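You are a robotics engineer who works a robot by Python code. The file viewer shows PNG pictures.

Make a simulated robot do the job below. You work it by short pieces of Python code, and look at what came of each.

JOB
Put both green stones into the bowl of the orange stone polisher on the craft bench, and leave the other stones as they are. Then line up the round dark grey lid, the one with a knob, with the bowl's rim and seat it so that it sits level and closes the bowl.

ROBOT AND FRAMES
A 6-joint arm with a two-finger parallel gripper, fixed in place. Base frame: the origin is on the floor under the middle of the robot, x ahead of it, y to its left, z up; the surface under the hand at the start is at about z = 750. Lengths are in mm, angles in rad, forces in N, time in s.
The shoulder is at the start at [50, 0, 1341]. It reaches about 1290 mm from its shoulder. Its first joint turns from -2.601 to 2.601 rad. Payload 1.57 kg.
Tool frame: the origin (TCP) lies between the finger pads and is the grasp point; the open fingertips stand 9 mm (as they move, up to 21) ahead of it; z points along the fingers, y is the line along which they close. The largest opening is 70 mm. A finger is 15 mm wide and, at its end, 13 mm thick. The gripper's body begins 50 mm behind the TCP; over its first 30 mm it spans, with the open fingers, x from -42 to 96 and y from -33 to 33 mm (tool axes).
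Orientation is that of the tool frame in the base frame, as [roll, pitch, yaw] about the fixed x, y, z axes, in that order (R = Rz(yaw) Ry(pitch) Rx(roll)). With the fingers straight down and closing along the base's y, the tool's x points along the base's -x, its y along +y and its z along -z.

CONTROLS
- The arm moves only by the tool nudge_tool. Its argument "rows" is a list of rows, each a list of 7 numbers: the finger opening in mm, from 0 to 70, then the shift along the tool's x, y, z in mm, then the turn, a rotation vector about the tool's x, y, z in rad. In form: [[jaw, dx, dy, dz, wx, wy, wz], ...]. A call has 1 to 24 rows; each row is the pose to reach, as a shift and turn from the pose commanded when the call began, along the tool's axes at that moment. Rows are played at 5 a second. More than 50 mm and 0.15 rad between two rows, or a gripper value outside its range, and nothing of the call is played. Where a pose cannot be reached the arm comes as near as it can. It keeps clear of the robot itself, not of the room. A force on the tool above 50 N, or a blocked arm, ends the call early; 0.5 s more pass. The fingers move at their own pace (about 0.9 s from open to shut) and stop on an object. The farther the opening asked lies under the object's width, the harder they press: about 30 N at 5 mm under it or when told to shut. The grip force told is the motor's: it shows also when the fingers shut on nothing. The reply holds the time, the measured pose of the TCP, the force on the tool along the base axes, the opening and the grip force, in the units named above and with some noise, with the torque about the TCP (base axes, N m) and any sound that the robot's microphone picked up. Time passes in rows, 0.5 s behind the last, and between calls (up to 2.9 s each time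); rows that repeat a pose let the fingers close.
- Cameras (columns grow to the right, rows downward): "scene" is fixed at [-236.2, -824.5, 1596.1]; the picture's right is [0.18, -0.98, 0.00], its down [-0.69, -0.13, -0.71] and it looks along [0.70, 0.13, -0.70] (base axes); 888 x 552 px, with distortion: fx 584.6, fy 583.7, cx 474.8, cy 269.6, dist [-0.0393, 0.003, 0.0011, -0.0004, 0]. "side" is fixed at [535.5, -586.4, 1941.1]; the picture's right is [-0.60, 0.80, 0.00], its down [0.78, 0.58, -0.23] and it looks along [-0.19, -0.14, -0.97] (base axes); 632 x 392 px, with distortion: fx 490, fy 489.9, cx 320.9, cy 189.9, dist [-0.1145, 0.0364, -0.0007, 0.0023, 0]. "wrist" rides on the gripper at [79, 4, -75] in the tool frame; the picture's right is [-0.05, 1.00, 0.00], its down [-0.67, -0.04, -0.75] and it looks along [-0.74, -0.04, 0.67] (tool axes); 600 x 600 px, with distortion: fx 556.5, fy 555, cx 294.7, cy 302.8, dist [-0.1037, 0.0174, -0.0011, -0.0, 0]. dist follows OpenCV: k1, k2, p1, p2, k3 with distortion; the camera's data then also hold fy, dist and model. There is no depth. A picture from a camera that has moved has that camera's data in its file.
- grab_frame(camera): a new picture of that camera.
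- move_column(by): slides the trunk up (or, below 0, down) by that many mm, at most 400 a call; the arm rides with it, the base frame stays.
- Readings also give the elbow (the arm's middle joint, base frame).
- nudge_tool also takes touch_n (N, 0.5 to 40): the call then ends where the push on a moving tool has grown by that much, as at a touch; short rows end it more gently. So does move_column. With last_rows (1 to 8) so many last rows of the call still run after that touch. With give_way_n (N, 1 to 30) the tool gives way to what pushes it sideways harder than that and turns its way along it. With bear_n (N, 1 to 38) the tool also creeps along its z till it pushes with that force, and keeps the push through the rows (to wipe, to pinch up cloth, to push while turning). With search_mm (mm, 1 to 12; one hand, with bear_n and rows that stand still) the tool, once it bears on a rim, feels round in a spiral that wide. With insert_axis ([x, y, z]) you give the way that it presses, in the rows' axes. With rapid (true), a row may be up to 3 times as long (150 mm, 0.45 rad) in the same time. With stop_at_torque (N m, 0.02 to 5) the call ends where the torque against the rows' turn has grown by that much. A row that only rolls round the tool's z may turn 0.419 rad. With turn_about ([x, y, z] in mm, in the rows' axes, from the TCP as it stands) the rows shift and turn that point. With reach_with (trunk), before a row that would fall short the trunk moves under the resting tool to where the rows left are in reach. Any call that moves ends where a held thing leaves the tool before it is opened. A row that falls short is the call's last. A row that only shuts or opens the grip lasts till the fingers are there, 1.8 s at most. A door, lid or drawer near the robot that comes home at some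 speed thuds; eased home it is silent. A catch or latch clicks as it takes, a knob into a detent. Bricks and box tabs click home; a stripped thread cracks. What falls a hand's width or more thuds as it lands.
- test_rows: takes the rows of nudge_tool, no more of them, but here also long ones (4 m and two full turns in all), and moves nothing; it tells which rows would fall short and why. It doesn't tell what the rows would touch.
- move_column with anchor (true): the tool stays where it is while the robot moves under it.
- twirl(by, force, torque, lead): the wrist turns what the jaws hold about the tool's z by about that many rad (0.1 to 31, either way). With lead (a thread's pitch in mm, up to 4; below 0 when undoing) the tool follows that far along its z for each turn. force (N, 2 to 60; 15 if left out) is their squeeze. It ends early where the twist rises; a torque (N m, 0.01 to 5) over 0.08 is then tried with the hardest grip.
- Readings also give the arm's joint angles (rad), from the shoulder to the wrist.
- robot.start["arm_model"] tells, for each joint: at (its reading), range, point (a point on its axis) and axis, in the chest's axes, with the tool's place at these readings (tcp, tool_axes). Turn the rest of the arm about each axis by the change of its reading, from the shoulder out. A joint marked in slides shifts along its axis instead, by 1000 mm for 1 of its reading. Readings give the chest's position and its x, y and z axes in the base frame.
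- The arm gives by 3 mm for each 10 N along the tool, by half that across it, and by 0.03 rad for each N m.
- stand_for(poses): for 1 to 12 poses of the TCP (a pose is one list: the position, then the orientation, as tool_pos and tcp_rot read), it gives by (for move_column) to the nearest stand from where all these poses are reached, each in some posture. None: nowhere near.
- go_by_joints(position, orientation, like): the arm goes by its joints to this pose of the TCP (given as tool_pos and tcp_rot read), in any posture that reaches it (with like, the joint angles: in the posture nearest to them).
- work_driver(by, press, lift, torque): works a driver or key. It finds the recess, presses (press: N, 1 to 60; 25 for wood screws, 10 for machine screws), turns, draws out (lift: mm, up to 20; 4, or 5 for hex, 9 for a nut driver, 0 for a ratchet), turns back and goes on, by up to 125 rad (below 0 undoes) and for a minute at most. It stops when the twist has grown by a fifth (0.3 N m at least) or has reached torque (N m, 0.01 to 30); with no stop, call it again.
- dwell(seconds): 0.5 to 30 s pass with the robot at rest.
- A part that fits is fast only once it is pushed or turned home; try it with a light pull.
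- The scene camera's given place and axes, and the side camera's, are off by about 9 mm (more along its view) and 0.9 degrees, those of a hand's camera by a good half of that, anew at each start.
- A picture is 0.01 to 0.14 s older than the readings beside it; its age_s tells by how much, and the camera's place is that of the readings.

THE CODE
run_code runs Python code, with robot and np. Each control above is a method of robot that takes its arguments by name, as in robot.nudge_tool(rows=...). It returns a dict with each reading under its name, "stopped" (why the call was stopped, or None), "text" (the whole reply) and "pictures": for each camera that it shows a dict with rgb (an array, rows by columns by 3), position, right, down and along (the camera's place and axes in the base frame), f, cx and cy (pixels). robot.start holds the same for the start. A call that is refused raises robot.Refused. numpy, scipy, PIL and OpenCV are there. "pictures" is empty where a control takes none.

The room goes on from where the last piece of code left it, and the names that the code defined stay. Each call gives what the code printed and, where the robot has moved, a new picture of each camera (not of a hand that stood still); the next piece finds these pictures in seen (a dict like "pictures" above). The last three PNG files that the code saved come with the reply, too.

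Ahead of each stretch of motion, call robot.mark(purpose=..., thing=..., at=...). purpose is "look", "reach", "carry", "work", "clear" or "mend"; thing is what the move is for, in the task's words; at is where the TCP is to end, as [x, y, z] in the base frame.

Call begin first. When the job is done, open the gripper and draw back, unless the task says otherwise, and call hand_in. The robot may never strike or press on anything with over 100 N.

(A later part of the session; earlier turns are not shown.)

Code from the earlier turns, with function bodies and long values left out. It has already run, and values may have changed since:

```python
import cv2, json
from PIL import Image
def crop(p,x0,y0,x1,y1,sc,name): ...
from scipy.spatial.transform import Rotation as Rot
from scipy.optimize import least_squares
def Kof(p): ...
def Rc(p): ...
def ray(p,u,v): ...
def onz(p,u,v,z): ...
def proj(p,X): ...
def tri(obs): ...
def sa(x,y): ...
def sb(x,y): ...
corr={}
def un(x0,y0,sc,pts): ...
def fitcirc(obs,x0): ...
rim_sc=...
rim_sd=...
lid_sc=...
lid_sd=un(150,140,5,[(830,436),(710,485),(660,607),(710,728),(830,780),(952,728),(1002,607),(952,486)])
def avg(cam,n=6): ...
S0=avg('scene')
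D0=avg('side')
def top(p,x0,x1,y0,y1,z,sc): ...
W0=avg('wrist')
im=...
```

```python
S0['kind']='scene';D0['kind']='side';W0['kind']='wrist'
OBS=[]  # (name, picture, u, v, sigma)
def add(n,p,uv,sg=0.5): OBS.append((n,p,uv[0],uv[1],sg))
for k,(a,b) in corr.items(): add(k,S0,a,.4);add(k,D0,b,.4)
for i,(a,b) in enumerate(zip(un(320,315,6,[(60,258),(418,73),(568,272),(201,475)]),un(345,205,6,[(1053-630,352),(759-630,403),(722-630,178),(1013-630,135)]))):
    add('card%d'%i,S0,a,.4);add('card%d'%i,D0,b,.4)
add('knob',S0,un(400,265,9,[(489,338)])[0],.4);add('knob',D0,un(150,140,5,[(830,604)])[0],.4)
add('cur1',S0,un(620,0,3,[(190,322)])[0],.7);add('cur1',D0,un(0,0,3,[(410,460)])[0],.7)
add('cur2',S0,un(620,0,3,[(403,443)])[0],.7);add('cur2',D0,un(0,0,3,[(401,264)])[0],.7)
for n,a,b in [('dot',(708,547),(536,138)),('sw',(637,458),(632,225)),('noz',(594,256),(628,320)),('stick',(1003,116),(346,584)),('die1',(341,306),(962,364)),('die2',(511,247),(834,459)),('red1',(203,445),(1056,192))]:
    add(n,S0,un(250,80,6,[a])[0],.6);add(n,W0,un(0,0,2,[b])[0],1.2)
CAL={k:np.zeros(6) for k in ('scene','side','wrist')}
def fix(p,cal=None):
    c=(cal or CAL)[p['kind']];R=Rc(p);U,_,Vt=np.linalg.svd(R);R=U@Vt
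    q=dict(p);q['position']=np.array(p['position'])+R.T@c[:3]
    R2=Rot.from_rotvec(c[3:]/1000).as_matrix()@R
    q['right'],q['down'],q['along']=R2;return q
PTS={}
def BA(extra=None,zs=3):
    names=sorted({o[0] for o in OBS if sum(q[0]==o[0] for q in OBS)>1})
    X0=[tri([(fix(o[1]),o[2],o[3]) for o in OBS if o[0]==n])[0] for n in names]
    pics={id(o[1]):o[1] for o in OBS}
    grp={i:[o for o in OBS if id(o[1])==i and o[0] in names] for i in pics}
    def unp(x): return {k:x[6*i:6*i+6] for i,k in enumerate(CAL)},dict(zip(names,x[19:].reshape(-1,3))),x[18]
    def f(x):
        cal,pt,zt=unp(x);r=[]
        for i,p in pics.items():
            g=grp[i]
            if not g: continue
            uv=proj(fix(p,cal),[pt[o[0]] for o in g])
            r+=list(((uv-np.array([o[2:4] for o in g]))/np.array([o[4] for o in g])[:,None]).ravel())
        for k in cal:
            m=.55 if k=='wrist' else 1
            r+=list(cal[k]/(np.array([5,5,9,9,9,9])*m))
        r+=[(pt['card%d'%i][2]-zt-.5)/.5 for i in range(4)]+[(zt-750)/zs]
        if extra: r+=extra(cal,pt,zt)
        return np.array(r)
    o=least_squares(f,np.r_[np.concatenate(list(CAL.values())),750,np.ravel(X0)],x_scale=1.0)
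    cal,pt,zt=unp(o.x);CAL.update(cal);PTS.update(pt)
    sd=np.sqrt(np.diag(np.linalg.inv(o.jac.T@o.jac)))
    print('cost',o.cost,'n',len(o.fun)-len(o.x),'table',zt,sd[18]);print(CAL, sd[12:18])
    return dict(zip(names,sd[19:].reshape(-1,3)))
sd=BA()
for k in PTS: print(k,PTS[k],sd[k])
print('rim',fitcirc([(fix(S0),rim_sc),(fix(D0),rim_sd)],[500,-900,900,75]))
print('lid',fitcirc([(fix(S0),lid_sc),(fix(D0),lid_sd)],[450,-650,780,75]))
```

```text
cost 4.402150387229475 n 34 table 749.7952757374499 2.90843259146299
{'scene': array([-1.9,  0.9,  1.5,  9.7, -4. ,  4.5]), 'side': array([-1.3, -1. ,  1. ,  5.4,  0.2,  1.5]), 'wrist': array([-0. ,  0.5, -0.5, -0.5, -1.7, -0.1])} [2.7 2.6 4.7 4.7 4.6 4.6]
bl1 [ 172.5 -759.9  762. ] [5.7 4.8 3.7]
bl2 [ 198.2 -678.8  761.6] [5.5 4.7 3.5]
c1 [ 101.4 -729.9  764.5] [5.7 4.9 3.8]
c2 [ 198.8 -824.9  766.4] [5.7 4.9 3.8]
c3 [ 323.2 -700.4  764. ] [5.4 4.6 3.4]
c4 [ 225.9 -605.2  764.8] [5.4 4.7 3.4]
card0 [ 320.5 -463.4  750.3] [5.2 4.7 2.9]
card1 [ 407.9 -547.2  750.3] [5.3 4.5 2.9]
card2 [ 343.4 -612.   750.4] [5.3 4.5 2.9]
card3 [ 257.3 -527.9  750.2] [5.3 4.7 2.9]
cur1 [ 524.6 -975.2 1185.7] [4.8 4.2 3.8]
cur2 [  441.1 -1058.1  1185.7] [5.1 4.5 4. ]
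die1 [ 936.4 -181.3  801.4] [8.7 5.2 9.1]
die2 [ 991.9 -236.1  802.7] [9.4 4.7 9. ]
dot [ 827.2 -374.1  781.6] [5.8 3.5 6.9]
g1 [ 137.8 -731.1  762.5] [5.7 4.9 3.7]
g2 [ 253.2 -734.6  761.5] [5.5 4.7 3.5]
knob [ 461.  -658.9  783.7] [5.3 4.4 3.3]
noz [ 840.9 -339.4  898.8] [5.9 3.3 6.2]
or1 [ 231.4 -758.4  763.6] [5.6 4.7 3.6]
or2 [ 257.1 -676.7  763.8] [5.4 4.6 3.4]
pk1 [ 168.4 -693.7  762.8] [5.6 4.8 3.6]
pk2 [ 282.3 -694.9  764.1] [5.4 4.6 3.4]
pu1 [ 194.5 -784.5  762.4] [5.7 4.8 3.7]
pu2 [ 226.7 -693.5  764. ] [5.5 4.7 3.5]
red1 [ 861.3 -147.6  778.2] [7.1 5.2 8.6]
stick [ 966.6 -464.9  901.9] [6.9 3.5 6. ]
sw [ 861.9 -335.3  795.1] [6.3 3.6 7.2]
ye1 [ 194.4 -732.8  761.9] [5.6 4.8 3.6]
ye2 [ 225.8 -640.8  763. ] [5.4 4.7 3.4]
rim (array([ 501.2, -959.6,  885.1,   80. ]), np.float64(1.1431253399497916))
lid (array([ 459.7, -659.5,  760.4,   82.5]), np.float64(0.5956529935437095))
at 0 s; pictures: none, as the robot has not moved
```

```python
last=robot.start
def Rtool(psi): 
    x=np.array([np.cos(psi),np.sin(psi),0]);z=np.array([0,0,-1.]);return np.c_[x,np.cross(z,x),z]
CMD={'p':np.array(last['tool_pos'],float),'psi':np.pi,'jaw':70.}
def show(r):
    global last; last=r
    print({k:r.get(k) for k in ('stopped','time_s','tool_pos','tcp_rot','contact_force','torque','grip_width','grip_force','joint angles')})
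    ex=[l for l in r['text'].split('\n') if l.split(':')[0] not in ('time_s','tool_pos','tcp_rot','contact_force','torque','grip_width','grip_force','joint angles','elbow','chest position','chest axes','trunk travel left (down, up)')]
    if ex: print(ex)
    return r
def mkrows(x,y,psi=None,jaw=None,vmax=45,wmax=.13,n=None):
    psi=CMD['psi'] if psi is None else psi; jaw=CMD['jaw'] if jaw is None else jaw
    d=np.array([x-CMD['p'][0],y-CMD['p'][1],0]);dl=Rtool(CMD['psi']).T@d;dw=-(psi-CMD['psi'])
    def prof(n):
        t=(np.arange(n)+.5)/n;v=np.minimum(1,np.minimum(t,1-t)/.22);return np.cumsum(v)/v.sum()
    if n is None:
        for n in range(2,25):
            m=np.diff(np.r_[0,prof(n)]).max()
            if m*np.linalg.norm(d)<=vmax and m*abs(dw)<=wmax: break
    return [[float(jaw),*(dl*s).tolist(),0,0,float(dw*s)] for s in prof(n)],psi,jaw
def goxy(x,y,psi=None,jaw=None,vmax=45,wmax=.13,n=None,**kw):
    rows,psi,jaw=mkrows(x,y,psi,jaw,vmax,wmax,n)
    t=robot.test_rows(rows=rows)['text']
    assert 'every row' in t,t
    r=robot.nudge_tool(rows=rows,**kw)
    CMD['p'][:2]=x,y;CMD['psi']=psi;CMD['jaw']=jaw
    return show(r)
def goz(z,**kw):
    return show(robot.move_column(by=float(z-last['tool_pos'][2]),**kw))
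def pic(cam,n=5):
    p=avg(cam,n);p['kind']=cam;return p
robot.mark(purpose='reach',thing='first green stone',at=[138,-731,777])
goxy(138,-731,np.pi/2,32,vmax=48)
goz(870)
W1=pic('wrist');S1=pic('scene');D1=pic('side')
crop(W1,0,0,600,600,2,'a.png')
```

```text
{'stopped': None, 'time_s': 4.2, 'tool_pos': [136.5, -730.1, 1155.2], 'tcp_rot': [-3.141, 0.003, 1.571], 'contact_force': [-0.2, 0.6, 0.2], 'torque': [0.0, 0.02, 0.0], 'grip_width': 31.6, 'grip_force': 0.0, 'joint angles': [1.452, 0.0, 0.136, 0.12, -0.003, -1.567, 0.12]}
["joints allow a turn about the tool's z of: [2.793, -3.142]"]
{'stopped': None, 'time_s': 7.9, 'tool_pos': [138.6, -733.3, 870.0], 'tcp_rot': [-3.141, 0.003, 1.571], 'contact_force': [-0.8, 0.5, -0.2], 'torque': [0.03, 0.03, 0.01], 'grip_width': 31.6, 'grip_force': 0.1, 'joint angles': [1.45, 0.0, 0.136, 0.12, -0.003, -1.567, 0.12]}
at 8 s; pictures: scene, wrist, side, a.png
```

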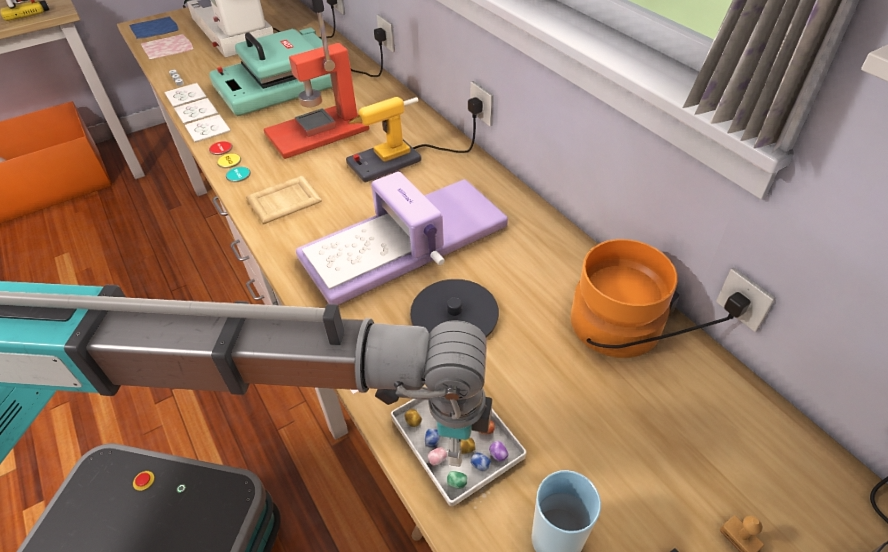

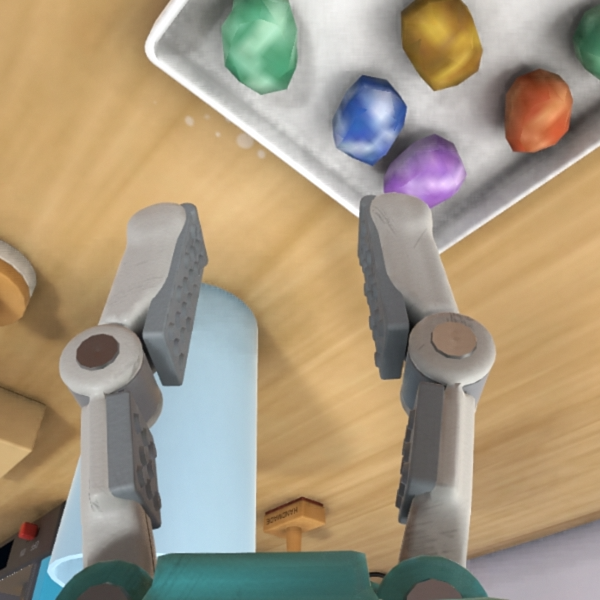

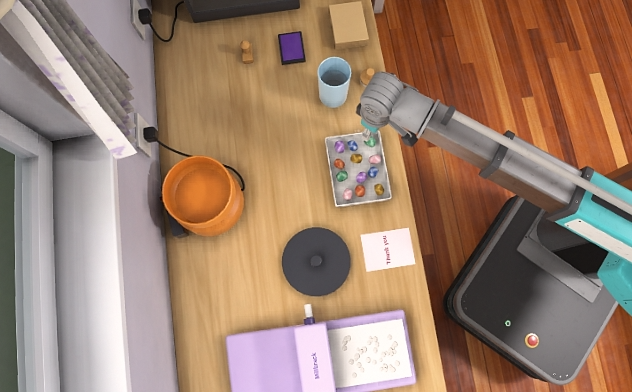

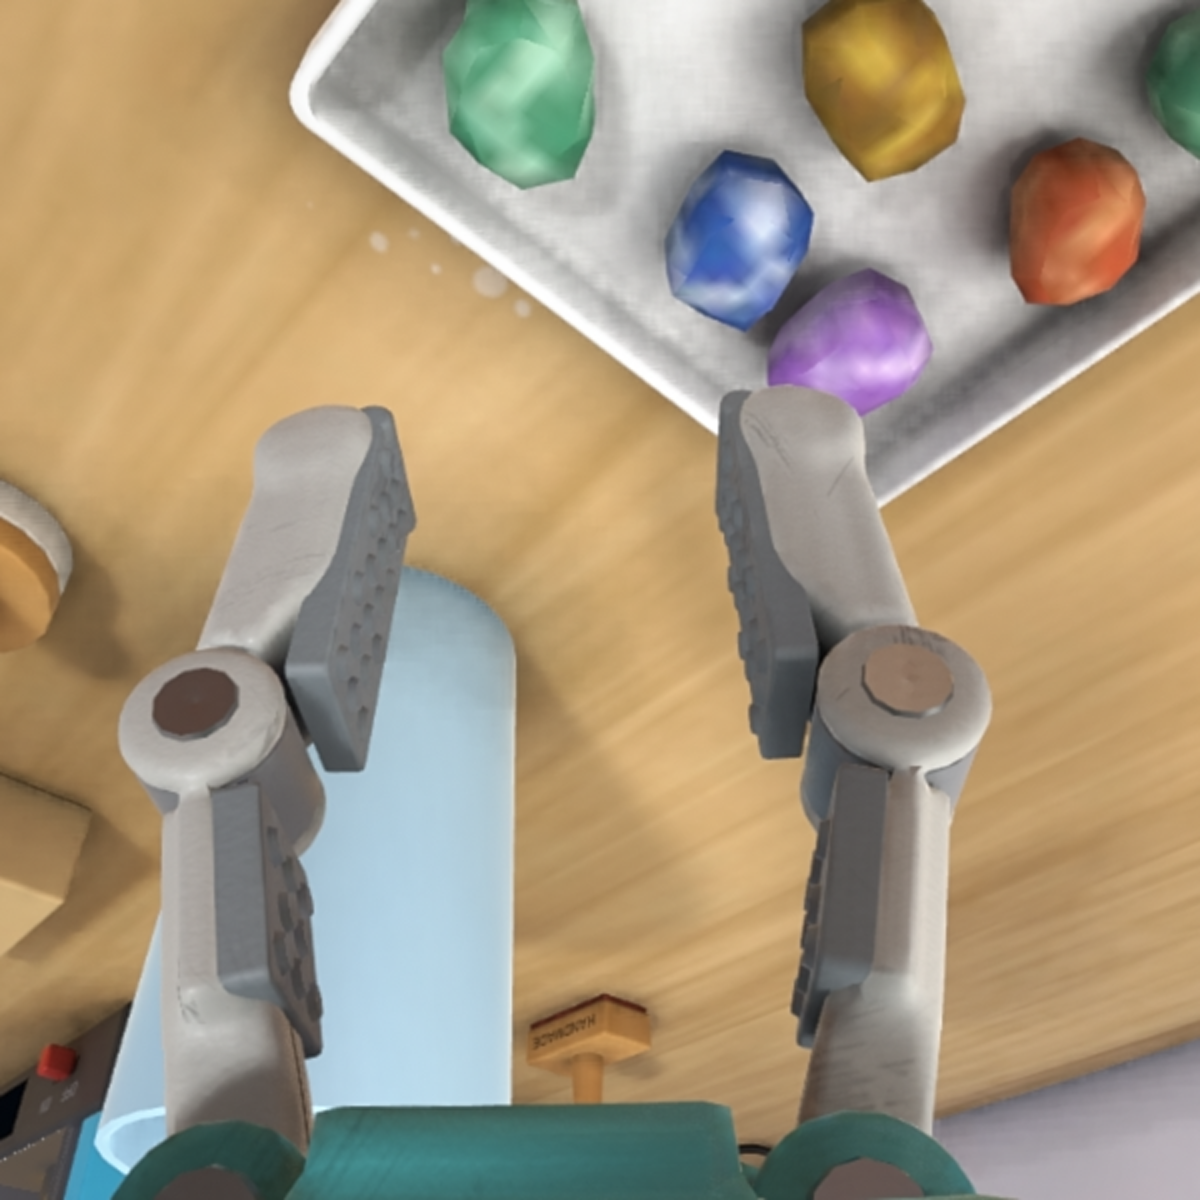

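```python
def pic(cam,n=6):
    rs=[robot.grab_frame(camera=cam) for _ in range(n)]
    ps=[q['pictures'][cam] for q in rs]
    p=dict(ps[-1]); p['rgb']=np.mean([q['rgb'].astype(float) for q in ps],0).round().astype(np.uint8)
    for k in ('position','right','down','along'): p[k]=np.mean([q[k] for q in ps],0)
    p['kind']=cam
    if 'tool_pos' in rs[0]:
        p['tp']=np.mean([q['tool_pos'] for q in rs],0);p['tR']=Rot.from_euler('xyz',[q['tcp_rot'] for q in rs]).mean().as_matrix()
    return p
r=robot.grab_frame(camera='wrist');print(r['text'])
for i in range(3):
    r=robot.grab_frame(camera='wrist');print(r.get('tool_pos'),r['pictures']['wrist']['position'],r['pictures']['wrist']['along'].tolist())
np.set_printoptions(precision=4)
for rr,pp in ((robot.start,W0),(last,W1)):
    Rt=Rot.from_euler('xyz',rr['tcp_rot']).as_matrix()
    print(Rt.T@(pp['position']-np.array(rr['tool_pos'])),Rc(pp)@Rt)
np.set_printoptions(precision=1)
crop(W1,100,180,500,420,3,'a.png')
crop(S1,360,300,540,510,5,'b.png')
crop(D1,320,60,450,190,7,'c.png')
```

```text
taken
None [ 142.5 -652.3  945.6] [-0.0395, -0.7467, -0.664]
None [ 142.5 -652.3  945.6] [-0.0395, -0.7467, -0.664]
None [ 142.5 -652.3  945.6] [-0.0395, -0.7467, -0.664]
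[ 78.6769   4.0975 -74.4189] [[-0.05    0.9987  0.0007]
 [-0.6637 -0.0327 -0.7473]
 [-0.7463 -0.038   0.6644]]
[ 80.772    3.8715 -75.845 ] [[-0.0516  0.9987  0.0012]
 [-0.6654 -0.0335 -0.7458]
 [-0.7447 -0.0393  0.6663]]
at 8 s; pictures: a.png, b.png, c.png
```

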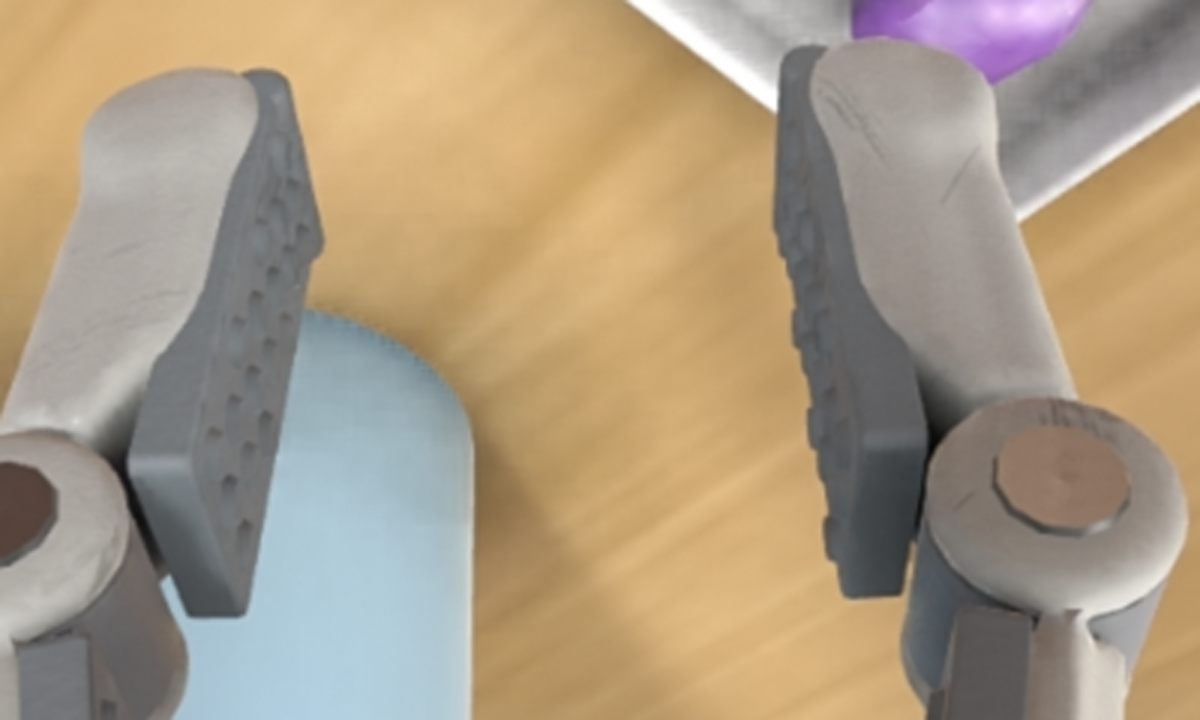

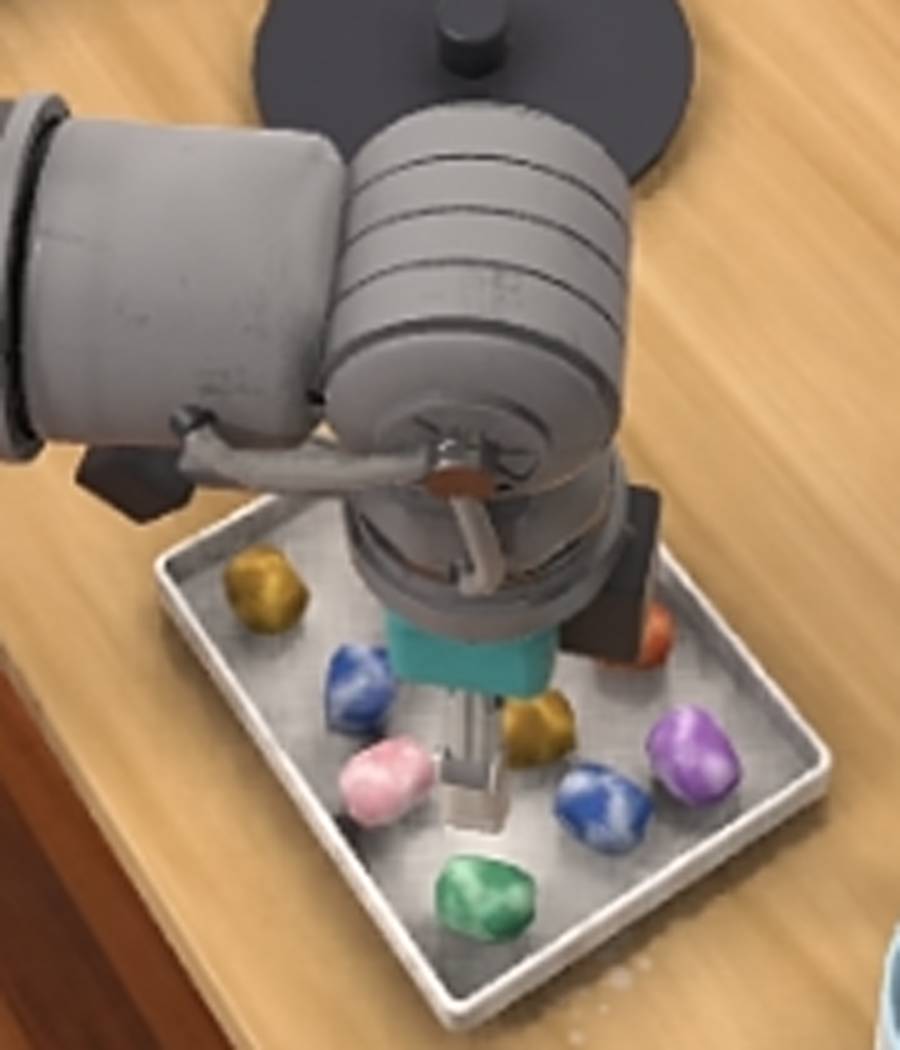

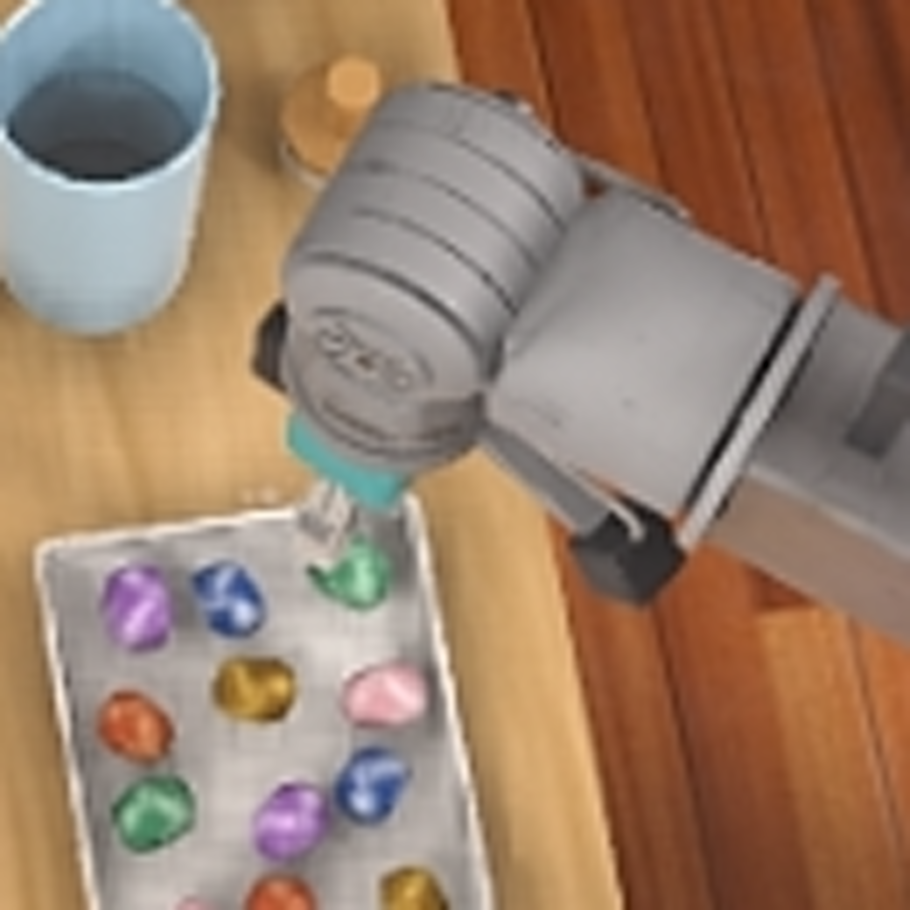

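```python
Rt=Rot.from_euler('xyz',robot.start['tcp_rot']).as_matrix()
MT=Rt.T@(W0['position']-np.array(robot.start['tool_pos']));MR=Rc(W0)@Rt
def toolpose(p):
    R=Rc(p).T@MR;return p['position']-R@MT,R
def now():
    p=robot.grab_frame(camera='wrist')['pictures']['wrist'];return toolpose(p)
print(now()[0])
TC=dict(W0);TC['position']=MT;TC['right'],TC['down'],TC['along']=MR
w=lambda x,y:un(0,0,2,[(x,y)])[0]
for n,uv in {'bl1':(739,240),'ye1':(883,80),'or1':(1076,222),'pu1':(850,347),'g1':(520,82),'c1':(301,95)}.items(): add(n,W1,w(*uv),2)
add('spot1',W1,w(489,282),.7);add('spot1',S0,sa(624,814),.4);add('spot1',D0,sb(437,141),.5)
add('spot2',W1,w(378,241),.7);add('spot2',S0,sa(572,885),.4);add('spot2',D0,sb(503,111),.4)
add('spot3',W1,w(522,308),.7);add('spot3',S0,sa(652,797),.4);add('spot3',D0,sb(407,143),.5)
fa=lambda x,y:un(100,180,3,[(x,y)])[0]
FP={'hub':(w(196,704),w(908,678)),'tn':(fa(287,76),fa(783,54)),'tf':(fa(324,243),fa(774,222)),'bn':(fa(191,463),fa(860,437)),'bf':(fa(246,615),fa(845,597))}
def mirror(cal,k):
    t=fix(TC,cal);o,d1=ray(t,*FP[k][0]);_,d2=ray(t,*FP[k][1]);m=np.array([1,-1,1])
    o1,d1=o*m,d1*m;n=np.cross(d1,d2);n/=np.linalg.norm(n)
    s=np.linalg.lstsq(np.c_[d1,-d2],o-o1,rcond=None)[0]
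    return (o1+s[0]*d1+o+s[1]*d2)/2,(o-o1)@n
def extra(cal,pt,zt):
    m={k:mirror(cal,k) for k in FP}
    r=[m[k][1]/.2 for k in m]
    r+=[(m['tn'][0][0]+m['tf'][0][0])/1.5,(m['bn'][0][0]+m['bf'][0][0])/1.5,(m['tn'][0][2]-m['tf'][0][2])/1.5]
    return r
def onx(t,uv,x):
    o,d=ray(t,*uv);return o+d*(x-o[0])/d[0]
def extra(cal,pt,zt):
    t=fix(TC,cal);r=[];Q={}
    for k,x in (('hub',9),('tn',7.3),('tf',-7.3),('bn',7.3),('bf',-7.3)):
        a,b=onx(t,FP[k][0],x),onx(t,FP[k][1],x);Q[k]=(a,b)
        r+=[(a[1]+b[1])/.4,(a[2]-b[2])/.4]
    r+=[(Q['tn'][0][2]-Q['tf'][0][2])/1.,(Q['bn'][0][2]-Q['bf'][0][2])/1.]
    r+=[(pt[n][2]-zt)/.3 for n in pt if n.startswith('spot')]
    extra.Q=Q
    return r
sd=BA(extra)
for k in ('g1','g2','c1','c2','c3','c4','or1','bl1','knob','spot1'): print(k,PTS[k],sd[k])
for k,v in extra.Q.items(): print(k,v)
```

```text
[ 138.2 -731.   871.2]
cost 12.021967669718528 n 70 table 752.5746156424326 2.444490452031112
{'scene': array([-3.3,  1.1, -1.5, 13.1, -4.4,  1.7]), 'side': array([-1. , -2.4,  3. ,  1.9, -3.3,  0.1]), 'wrist': array([ 2.3, -0.5,  7.6, -2.1, -3.9, -5.2])} [0.4 2.  2.4 4.4 3.8 2.5]
g1 [ 131.2 -730.1  765.3] [0.6 2.4 2.7]
g2 [ 246.5 -734.1  764.1] [1.  2.4 2.8]
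c1 [  95.7 -729.   766.4] [0.7 2.4 2.6]
c2 [ 192.1 -824.1  769.2] [1.  2.6 2.9]
c3 [ 316.4 -700.1  766.3] [1.2 2.3 2.9]
c4 [ 219.6 -605.   767.6] [0.9 2.2 2.8]
or1 [ 224.9 -757.7  765.8] [0.8 2.4 2.6]
bl1 [ 166.  -759.3  765.2] [0.7 2.5 2.6]
knob [ 454.1 -659.1  785.4] [1.7 2.3 2.9]
spot1 [ 120.1 -773.1  752.6] [0.6 2.5 2.5]
hub (array([  9. , -26.1, -19.9]), array([  9. ,  26.3, -19.8]))
tn (array([  7.3, -15.9,  16.2]), array([ 7.3, 15.9, 16.2]))
tf (array([ -7.3, -15.8,  15.8]), array([-7.3, 15.8, 16.1]))
bn (array([  7.3, -17.2, -15.6]), array([  7.3,  17.1, -15.4]))
bf (array([ -7.3, -17.4, -15.3]), array([ -7.3,  17.3, -15.4]))
at 8 s; pictures: none, as the robot has not moved
```

```python
def overlay(p,box,z,sc,grips,name=None):
    x0,x1,y0,y1=box
    im=np.ascontiguousarray(top(fix(p),x0,x1,y0,y1,z,sc))
    T=lambda q:(int(round((q[0]-x0)*sc)),int(round((y1-q[1])*sc)))
    for gx in range(int(np.ceil(x0/10))*10,int(x1),10):
        cv2.line(im,T((gx,y1)),T((gx,y1-1.5)),(0,0,0),1);cv2.putText(im,str(gx),T((gx,y1-3)),0,.4,(0,0,0))
    for gy in range(int(np.ceil(y0/10))*10,int(y1),10):
        cv2.line(im,T((x0,gy)),T((x0+1.5,gy)),(0,0,0),1);cv2.putText(im,str(gy),T((x0+1.5,gy)),0,.4,(0,0,0))
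    for (x,y,psi,j,col) in grips:
        R=Rtool(psi)[:2,:2]
        for s in (1,-1):
            pts=[np.array([x,y])+R@np.array([a,s*b]) for a,b in ((7.5,j/2),(7.5,j/2+13),(-7.5,j/2+13),(-7.5,j/2))]
            cv2.polylines(im,[np.array([T(q) for q in pts])],True,col,1)
    if name: Image.fromarray(im).save(name)
    return im
overlay(W1,(85,185,-785,-695),766.5,10,[(132.5,-729.5,np.pi/2,31.6,(255,0,0))],'a.png')
overlay(D0,(85,185,-785,-695),766.5,10,[(132.5,-729.5,np.pi/2,31.6,(255,0,0))],'b.png')
t=fix(TC)
for q in [(82,130),(82,185),(995,105),(997,160),(200,68),(880,38),(20,380),(1070,395)]: print(q,onx(t,fa(*q),7))
```

```text
(82, 130) [  7.  -28.6  12.1]
(82, 185) [  7.  -27.5   6.9]
(995, 105) [ 7.  28.5 10.7]
(997, 160) [ 7.  27.7  5.6]
(200, 68) [  7.  -21.9  17.9]
(880, 38) [ 7.  22.3 17.8]
(20, 380) [  7.  -27.8  -9.1]
(1070, 395) [  7.   28.3 -12.9]
at 8 s; pictures: a.png, b.png
```

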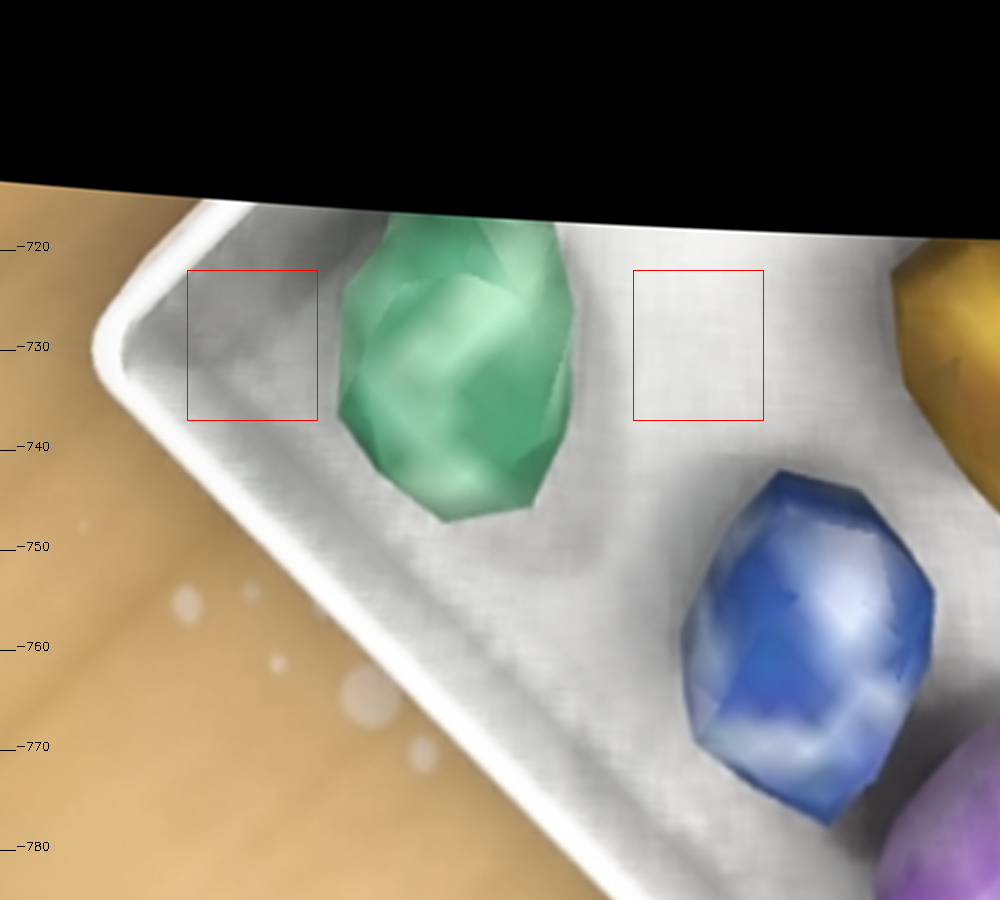

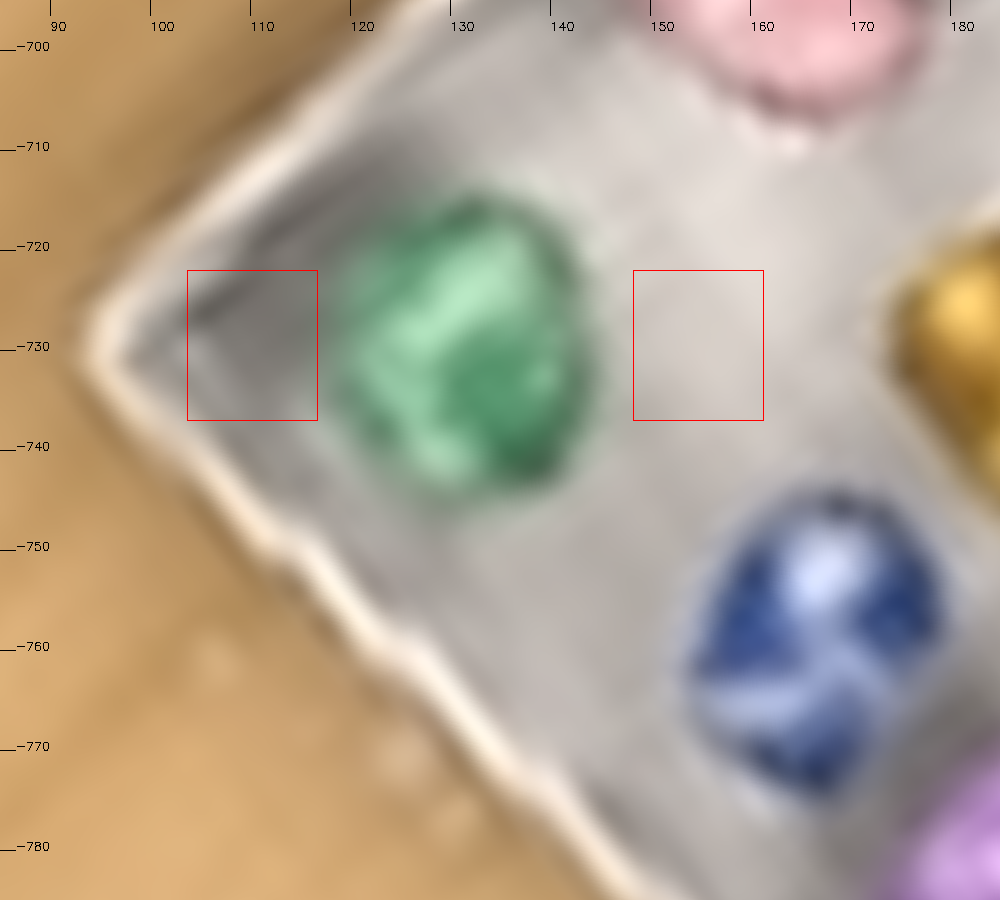

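```python
def goz(z,**kw):
    r=show(robot.move_column(by=float(z-now()[0][2]),**kw));return r
robot.mark(purpose='reach',thing='first green stone',at=[131.7,-730.3,779])
goxy(131.7,-730.3,jaw=29,n=2)
goz(806)
```

```text
{'stopped': None, 'time_s': 8.6, 'tool_pos': [132.2, -730.0, 871.2], 'tcp_rot': [-3.141, 0.003, 1.573], 'contact_force': [0.0, -0.3, 0.2], 'torque': [-0.04, 0.03, -0.02], 'grip_width': 28.9, 'grip_force': 0.2, 'joint angles': [1.457, 0.0, 0.136, 0.119, -0.003, -1.567, 0.112]}
["joints allow a turn about the tool's z of: [2.793, -2.967]"]
{'stopped': None, 'time_s': 9.9, 'tool_pos': [131.7, -729.8, 805.8], 'tcp_rot': [-3.139, 0.003, 1.571], 'contact_force': [-0.4, 0.7, 0.0], 'torque': [0.01, 0.02, 0.02], 'grip_width': 28.9, 'grip_force': 0.1, 'joint angles': [1.459, 0.0, 0.136, 0.119, -0.003, -1.567, 0.112]}
at 10 s; pictures: scene, wrist, side
```

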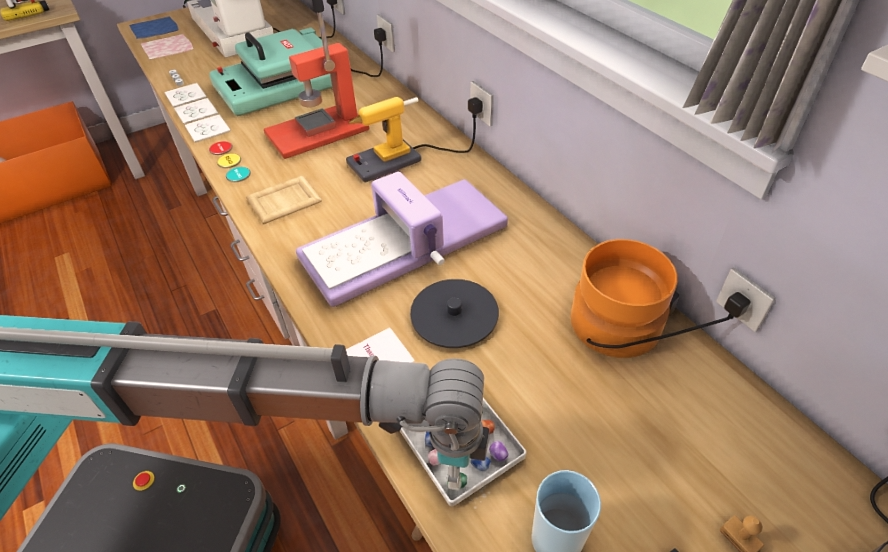

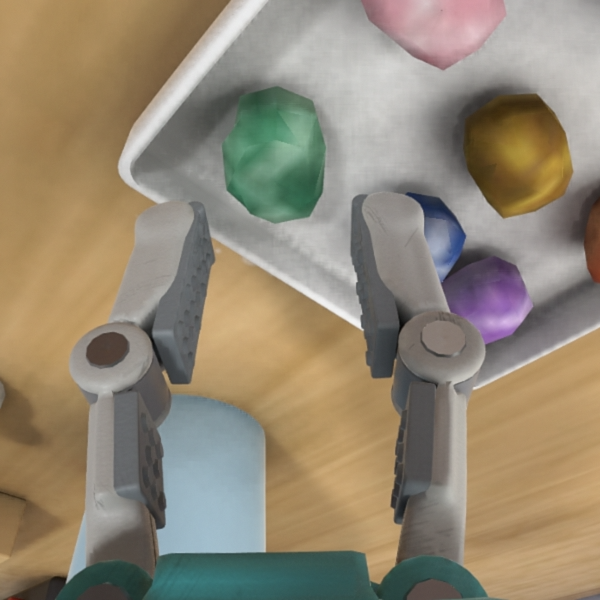

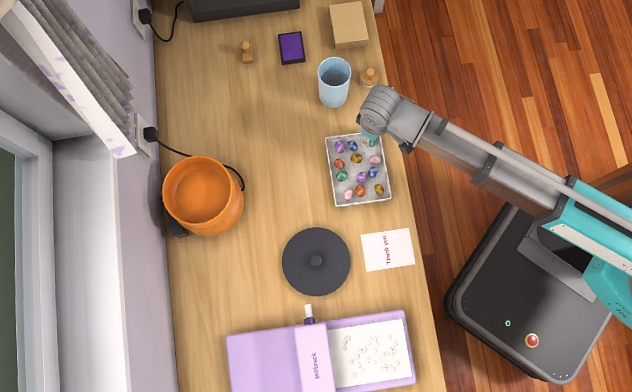

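```python
W2=pic('wrist');S2=pic('scene');D2=pic('side')
print(now()[0])
crop(W2,0,0,600,600,2,'a.png')
crop(S2,420,430,510,510,10,'b.png')
crop(W0,0,200,600,470,2,'c.png')
```

```text
[ 132.4 -731.   805.3]
at 10 s; pictures: a.png, b.png, c.png
```

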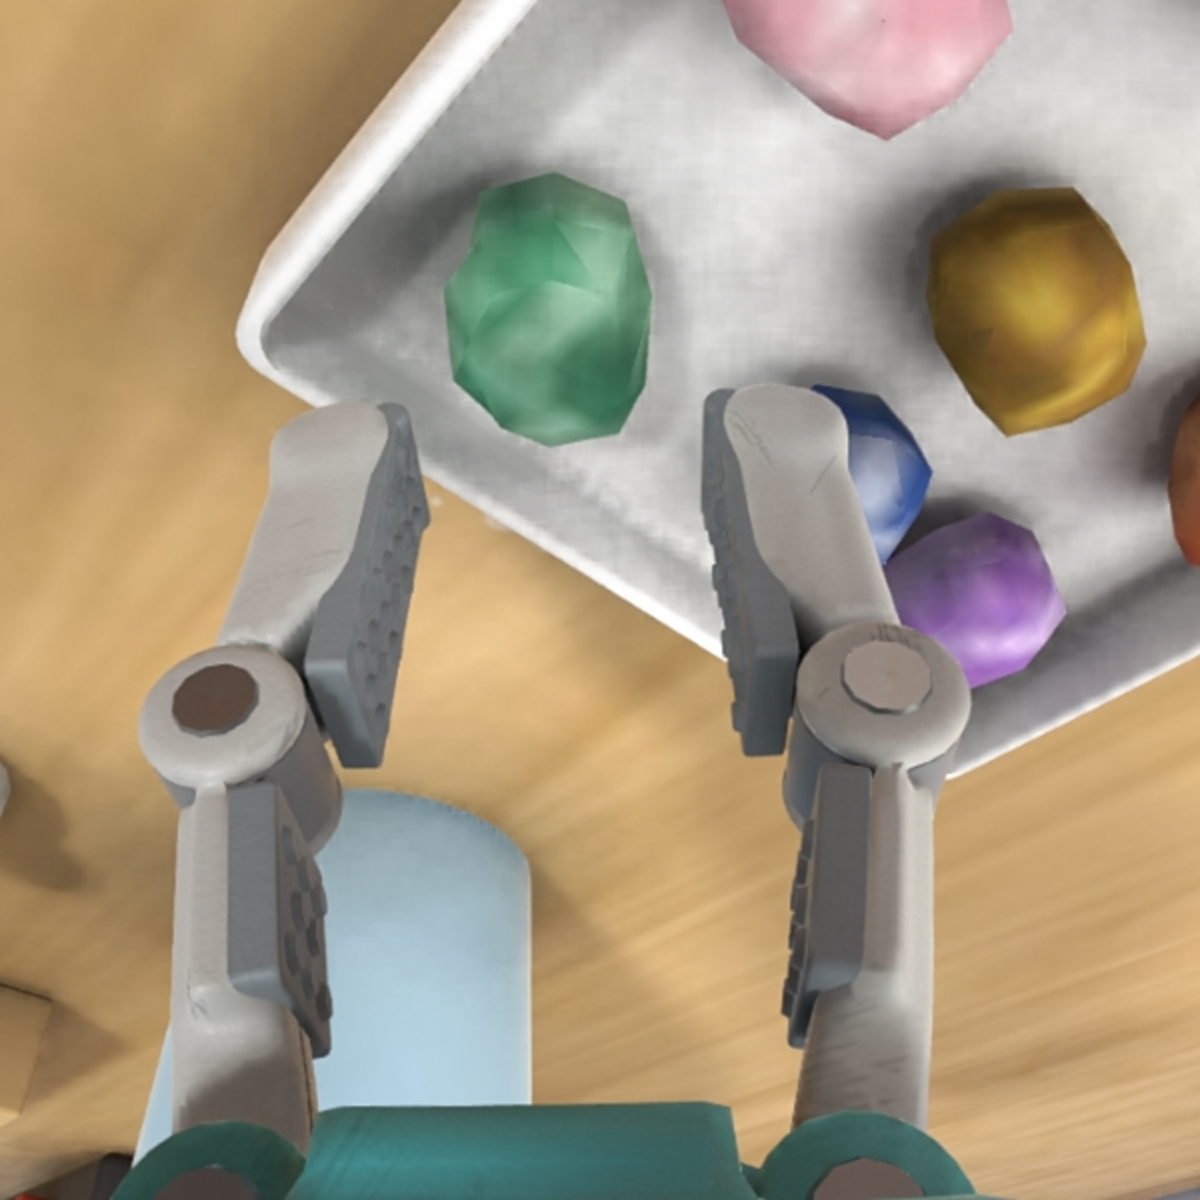

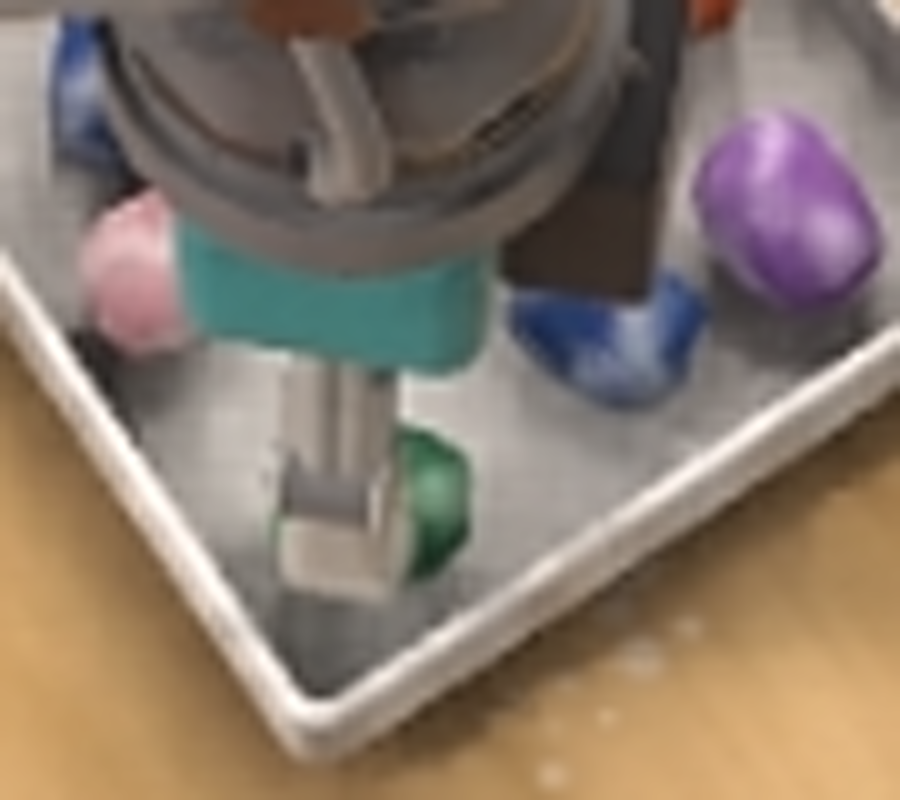

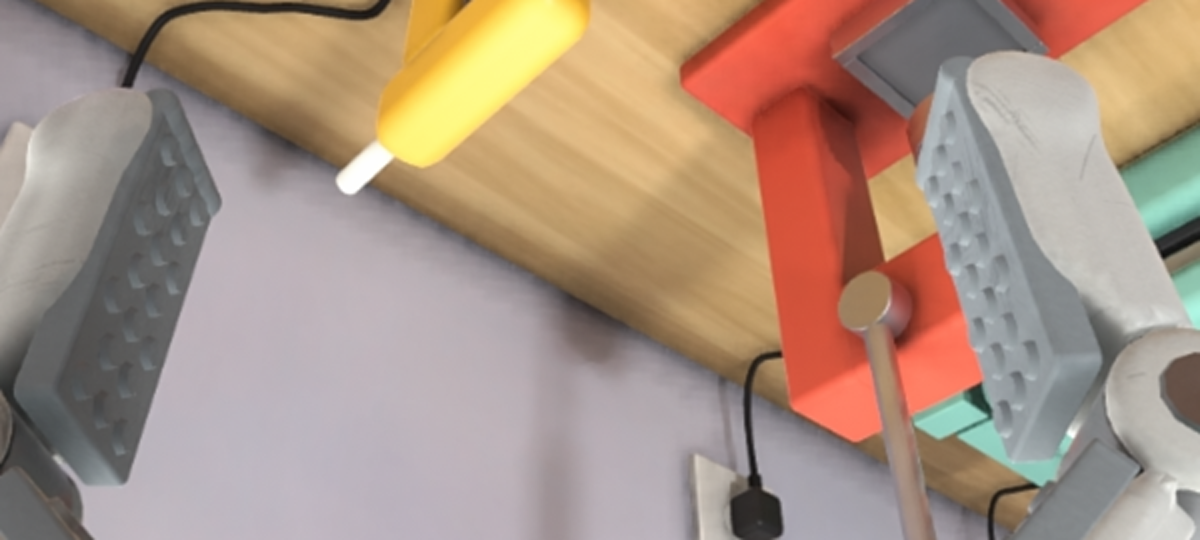

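```python
for n,uv in {'ye1':(1035,308),'g1':(548,308),'c1':(250,335),'pu1':(975,602)}.items(): add(n,W2,w(*uv),2.5)
for n,a,b in [('v1',(525,188),(551,446)),('v2',(573,178),(619,433)),('v3',(449,130),(453,377)),('v4',(870,181),(1007,435)),('v5',(966,98),(1146,340)),('v6',(814,214),(932,471)),('v7',(932,347),(1066,609)),('v8',(871,268),(986,512)),('v9',(727,150),(812,384)),('box',(91,811),(52,1000))]:
    add(n,W1,w(*a),.8);add(n,W2,w(*b),.8)
fo=lambda x,y:un(0,200,2,[(x,y)])[0]
extra0=extra
def extra(cal,pt,zt):
    r=extra0(cal,pt,zt);t=fix(TC,cal)
    a,b=onx(t,fo(110,88),6.5),onx(t,fo(1005,51),6.5)
    c,d=onx(t,fo(175,96),7.3),onx(t,fo(941,66),7.3)
    extra.O=(a,b,c,d)
    return r+[((a[2]+b[2])/2-9)/1.0,(c[1]+d[1])/.5,(c[2]-d[2])/.5]
sd=BA(extra)
for k in ('g1','g2','c1','c2','c3','c4','or1','bl1','knob','spot1','v1','v2','v3'): print(k,PTS[k],sd[k])
print(extra.O,extra.Q['tn'])
print('tip',onx(fix(TC),w(350,402),6.5),onx(fix(TC),w(770,384),6.5))
tp=now()[0]
overlay(W2,(85,185,-775,-695),PTS['c1'][2],10,[(tp[0],tp[1],np.pi/2,29,(255,0,0))],'a.png');
```

```text
cost 26.175793287213626 n 91 table 751.4327556294926 2.125016173385512
{'scene': array([-4.2,  1.6, -3.5, 12.7, -6.1,  1.1]), 'side': array([-1.8, -2.6,  1. ,  2.3, -3.3, -1. ]), 'wrist': array([ 2.6, -1.6,  7.7,  2.1, -1.6, -3.9])} [0.3 0.7 2.4 3.  2.8 2. ]
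g1 [ 130.9 -730.2  763. ] [0.4 1.8 2.2]
g2 [ 246.7 -734.6  762.7] [0.9 1.8 2.5]
c1 [  95.5 -729.4  765. ] [0.5 1.8 2.2]
c2 [ 192.  -824.8  767.7] [0.9 2.  2.5]
c3 [ 316.9 -700.6  765. ] [1.1 1.8 2.5]
c4 [ 219.8 -605.1  766.2] [0.9 1.7 2.6]
or1 [ 225.  -758.2  764.4] [0.8 1.8 2.3]
bl1 [ 165.9 -759.8  763.8] [0.6 1.9 2.3]
knob [ 455.  -659.7  784.3] [1.6 1.7 2.6]
spot1 [ 119.7 -773.6  751.5] [0.4 1.9 2.1]
v1 [ 129.7 -746.1  767.8] [0.3 2.  2.3]
v2 [ 138.  -745.1  767. ] [0.3 2.  2.3]
v3 [ 118.7 -736.   766.4] [0.3 1.9 2.3]
(array([  6.5, -42.2,   8.8]), array([ 6.5, 41.3,  8.8]), array([  7.3, -34.9,   6.3]), array([ 7.3, 34.6,  6.1])) (array([  7.3, -16. ,  17.3]), array([ 7.3, 16. , 17.3]))
tip [  6.5 -20.6  20. ] [ 6.5 20.9 19.9]
at 10 s; pictures: a.png
```

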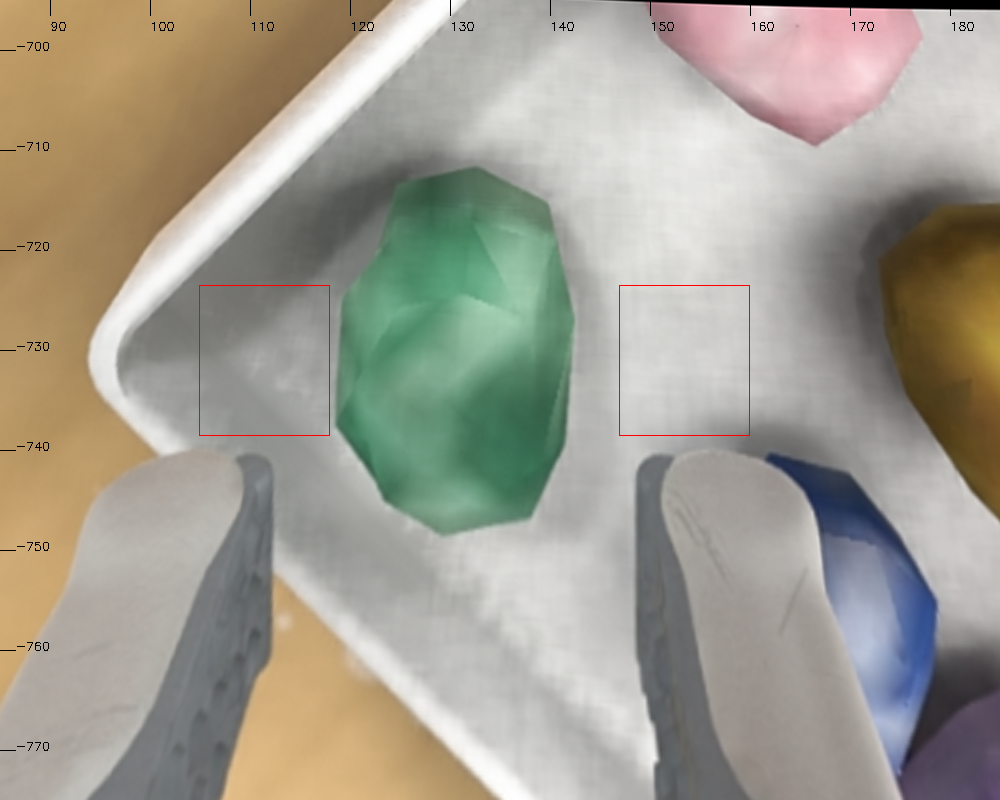

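```python
def grip(j,n=1):
    CMD['jaw']=j
    return show(robot.nudge_tool(rows=[[j,0,0,0,0,0,0]]*n))
r=goz(777.5,touch_n=4)
if not r['stopped']:
    grip(16)
```

```text
{'stopped': 'the force on the tool changed by as much as was asked; the commanded pose is now the measured one', 'time_s': 11.9, 'tool_pos': [131.2, -730.9, 786.2], 'tcp_rot': [-3.139, 0.003, 1.571], 'contact_force': [1.1, 1.0, 1.2], 'torque': [-0.01, 0.04, -0.03], 'grip_width': 28.9, 'grip_force': 0.0, 'joint angles': [1.459, 0.0, 0.136, 0.119, -0.005, -1.567, 0.112]}
['stopped: the force on the tool changed by as much as was asked; the commanded pose is now the measured one']
at 12 s; pictures: scene, wrist, side
```

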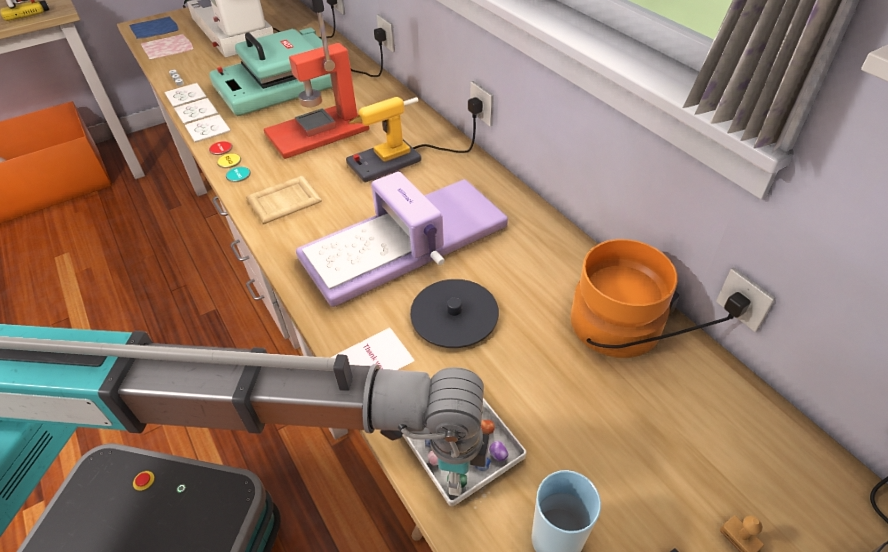

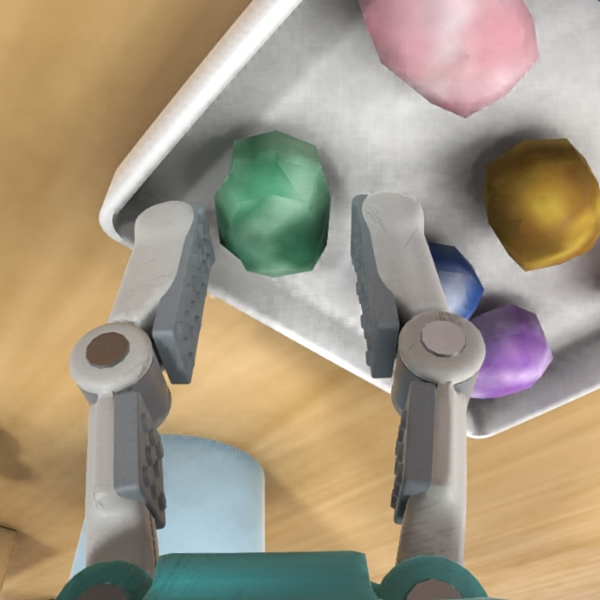

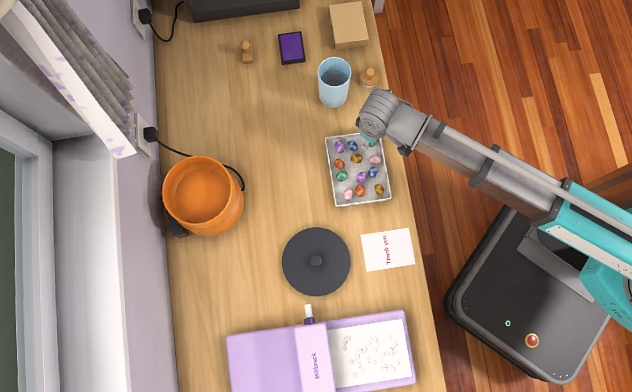

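```python
W3=pic('wrist');S3=pic('scene');D3=pic('side')
tp,R_=now();print(tp,np.round(R_,4).tolist())
crop(W3,70,100,450,340,3,'a.png')
crop(S3,425,455,490,510,14,'b.png')
overlay(W3,(85,185,-775,-695),PTS['c1'][2],10,[(tp[0],tp[1],np.pi/2,29,(255,0,0))],'c.png');
```

```text
[ 131.5 -730.1  786.3] [[0.0029, 1.0, -0.0036], [0.9999, -0.0029, -0.0003], [-0.0003, -0.0034, -0.9999]]
at 12 s; pictures: a.png, b.png, c.png
```

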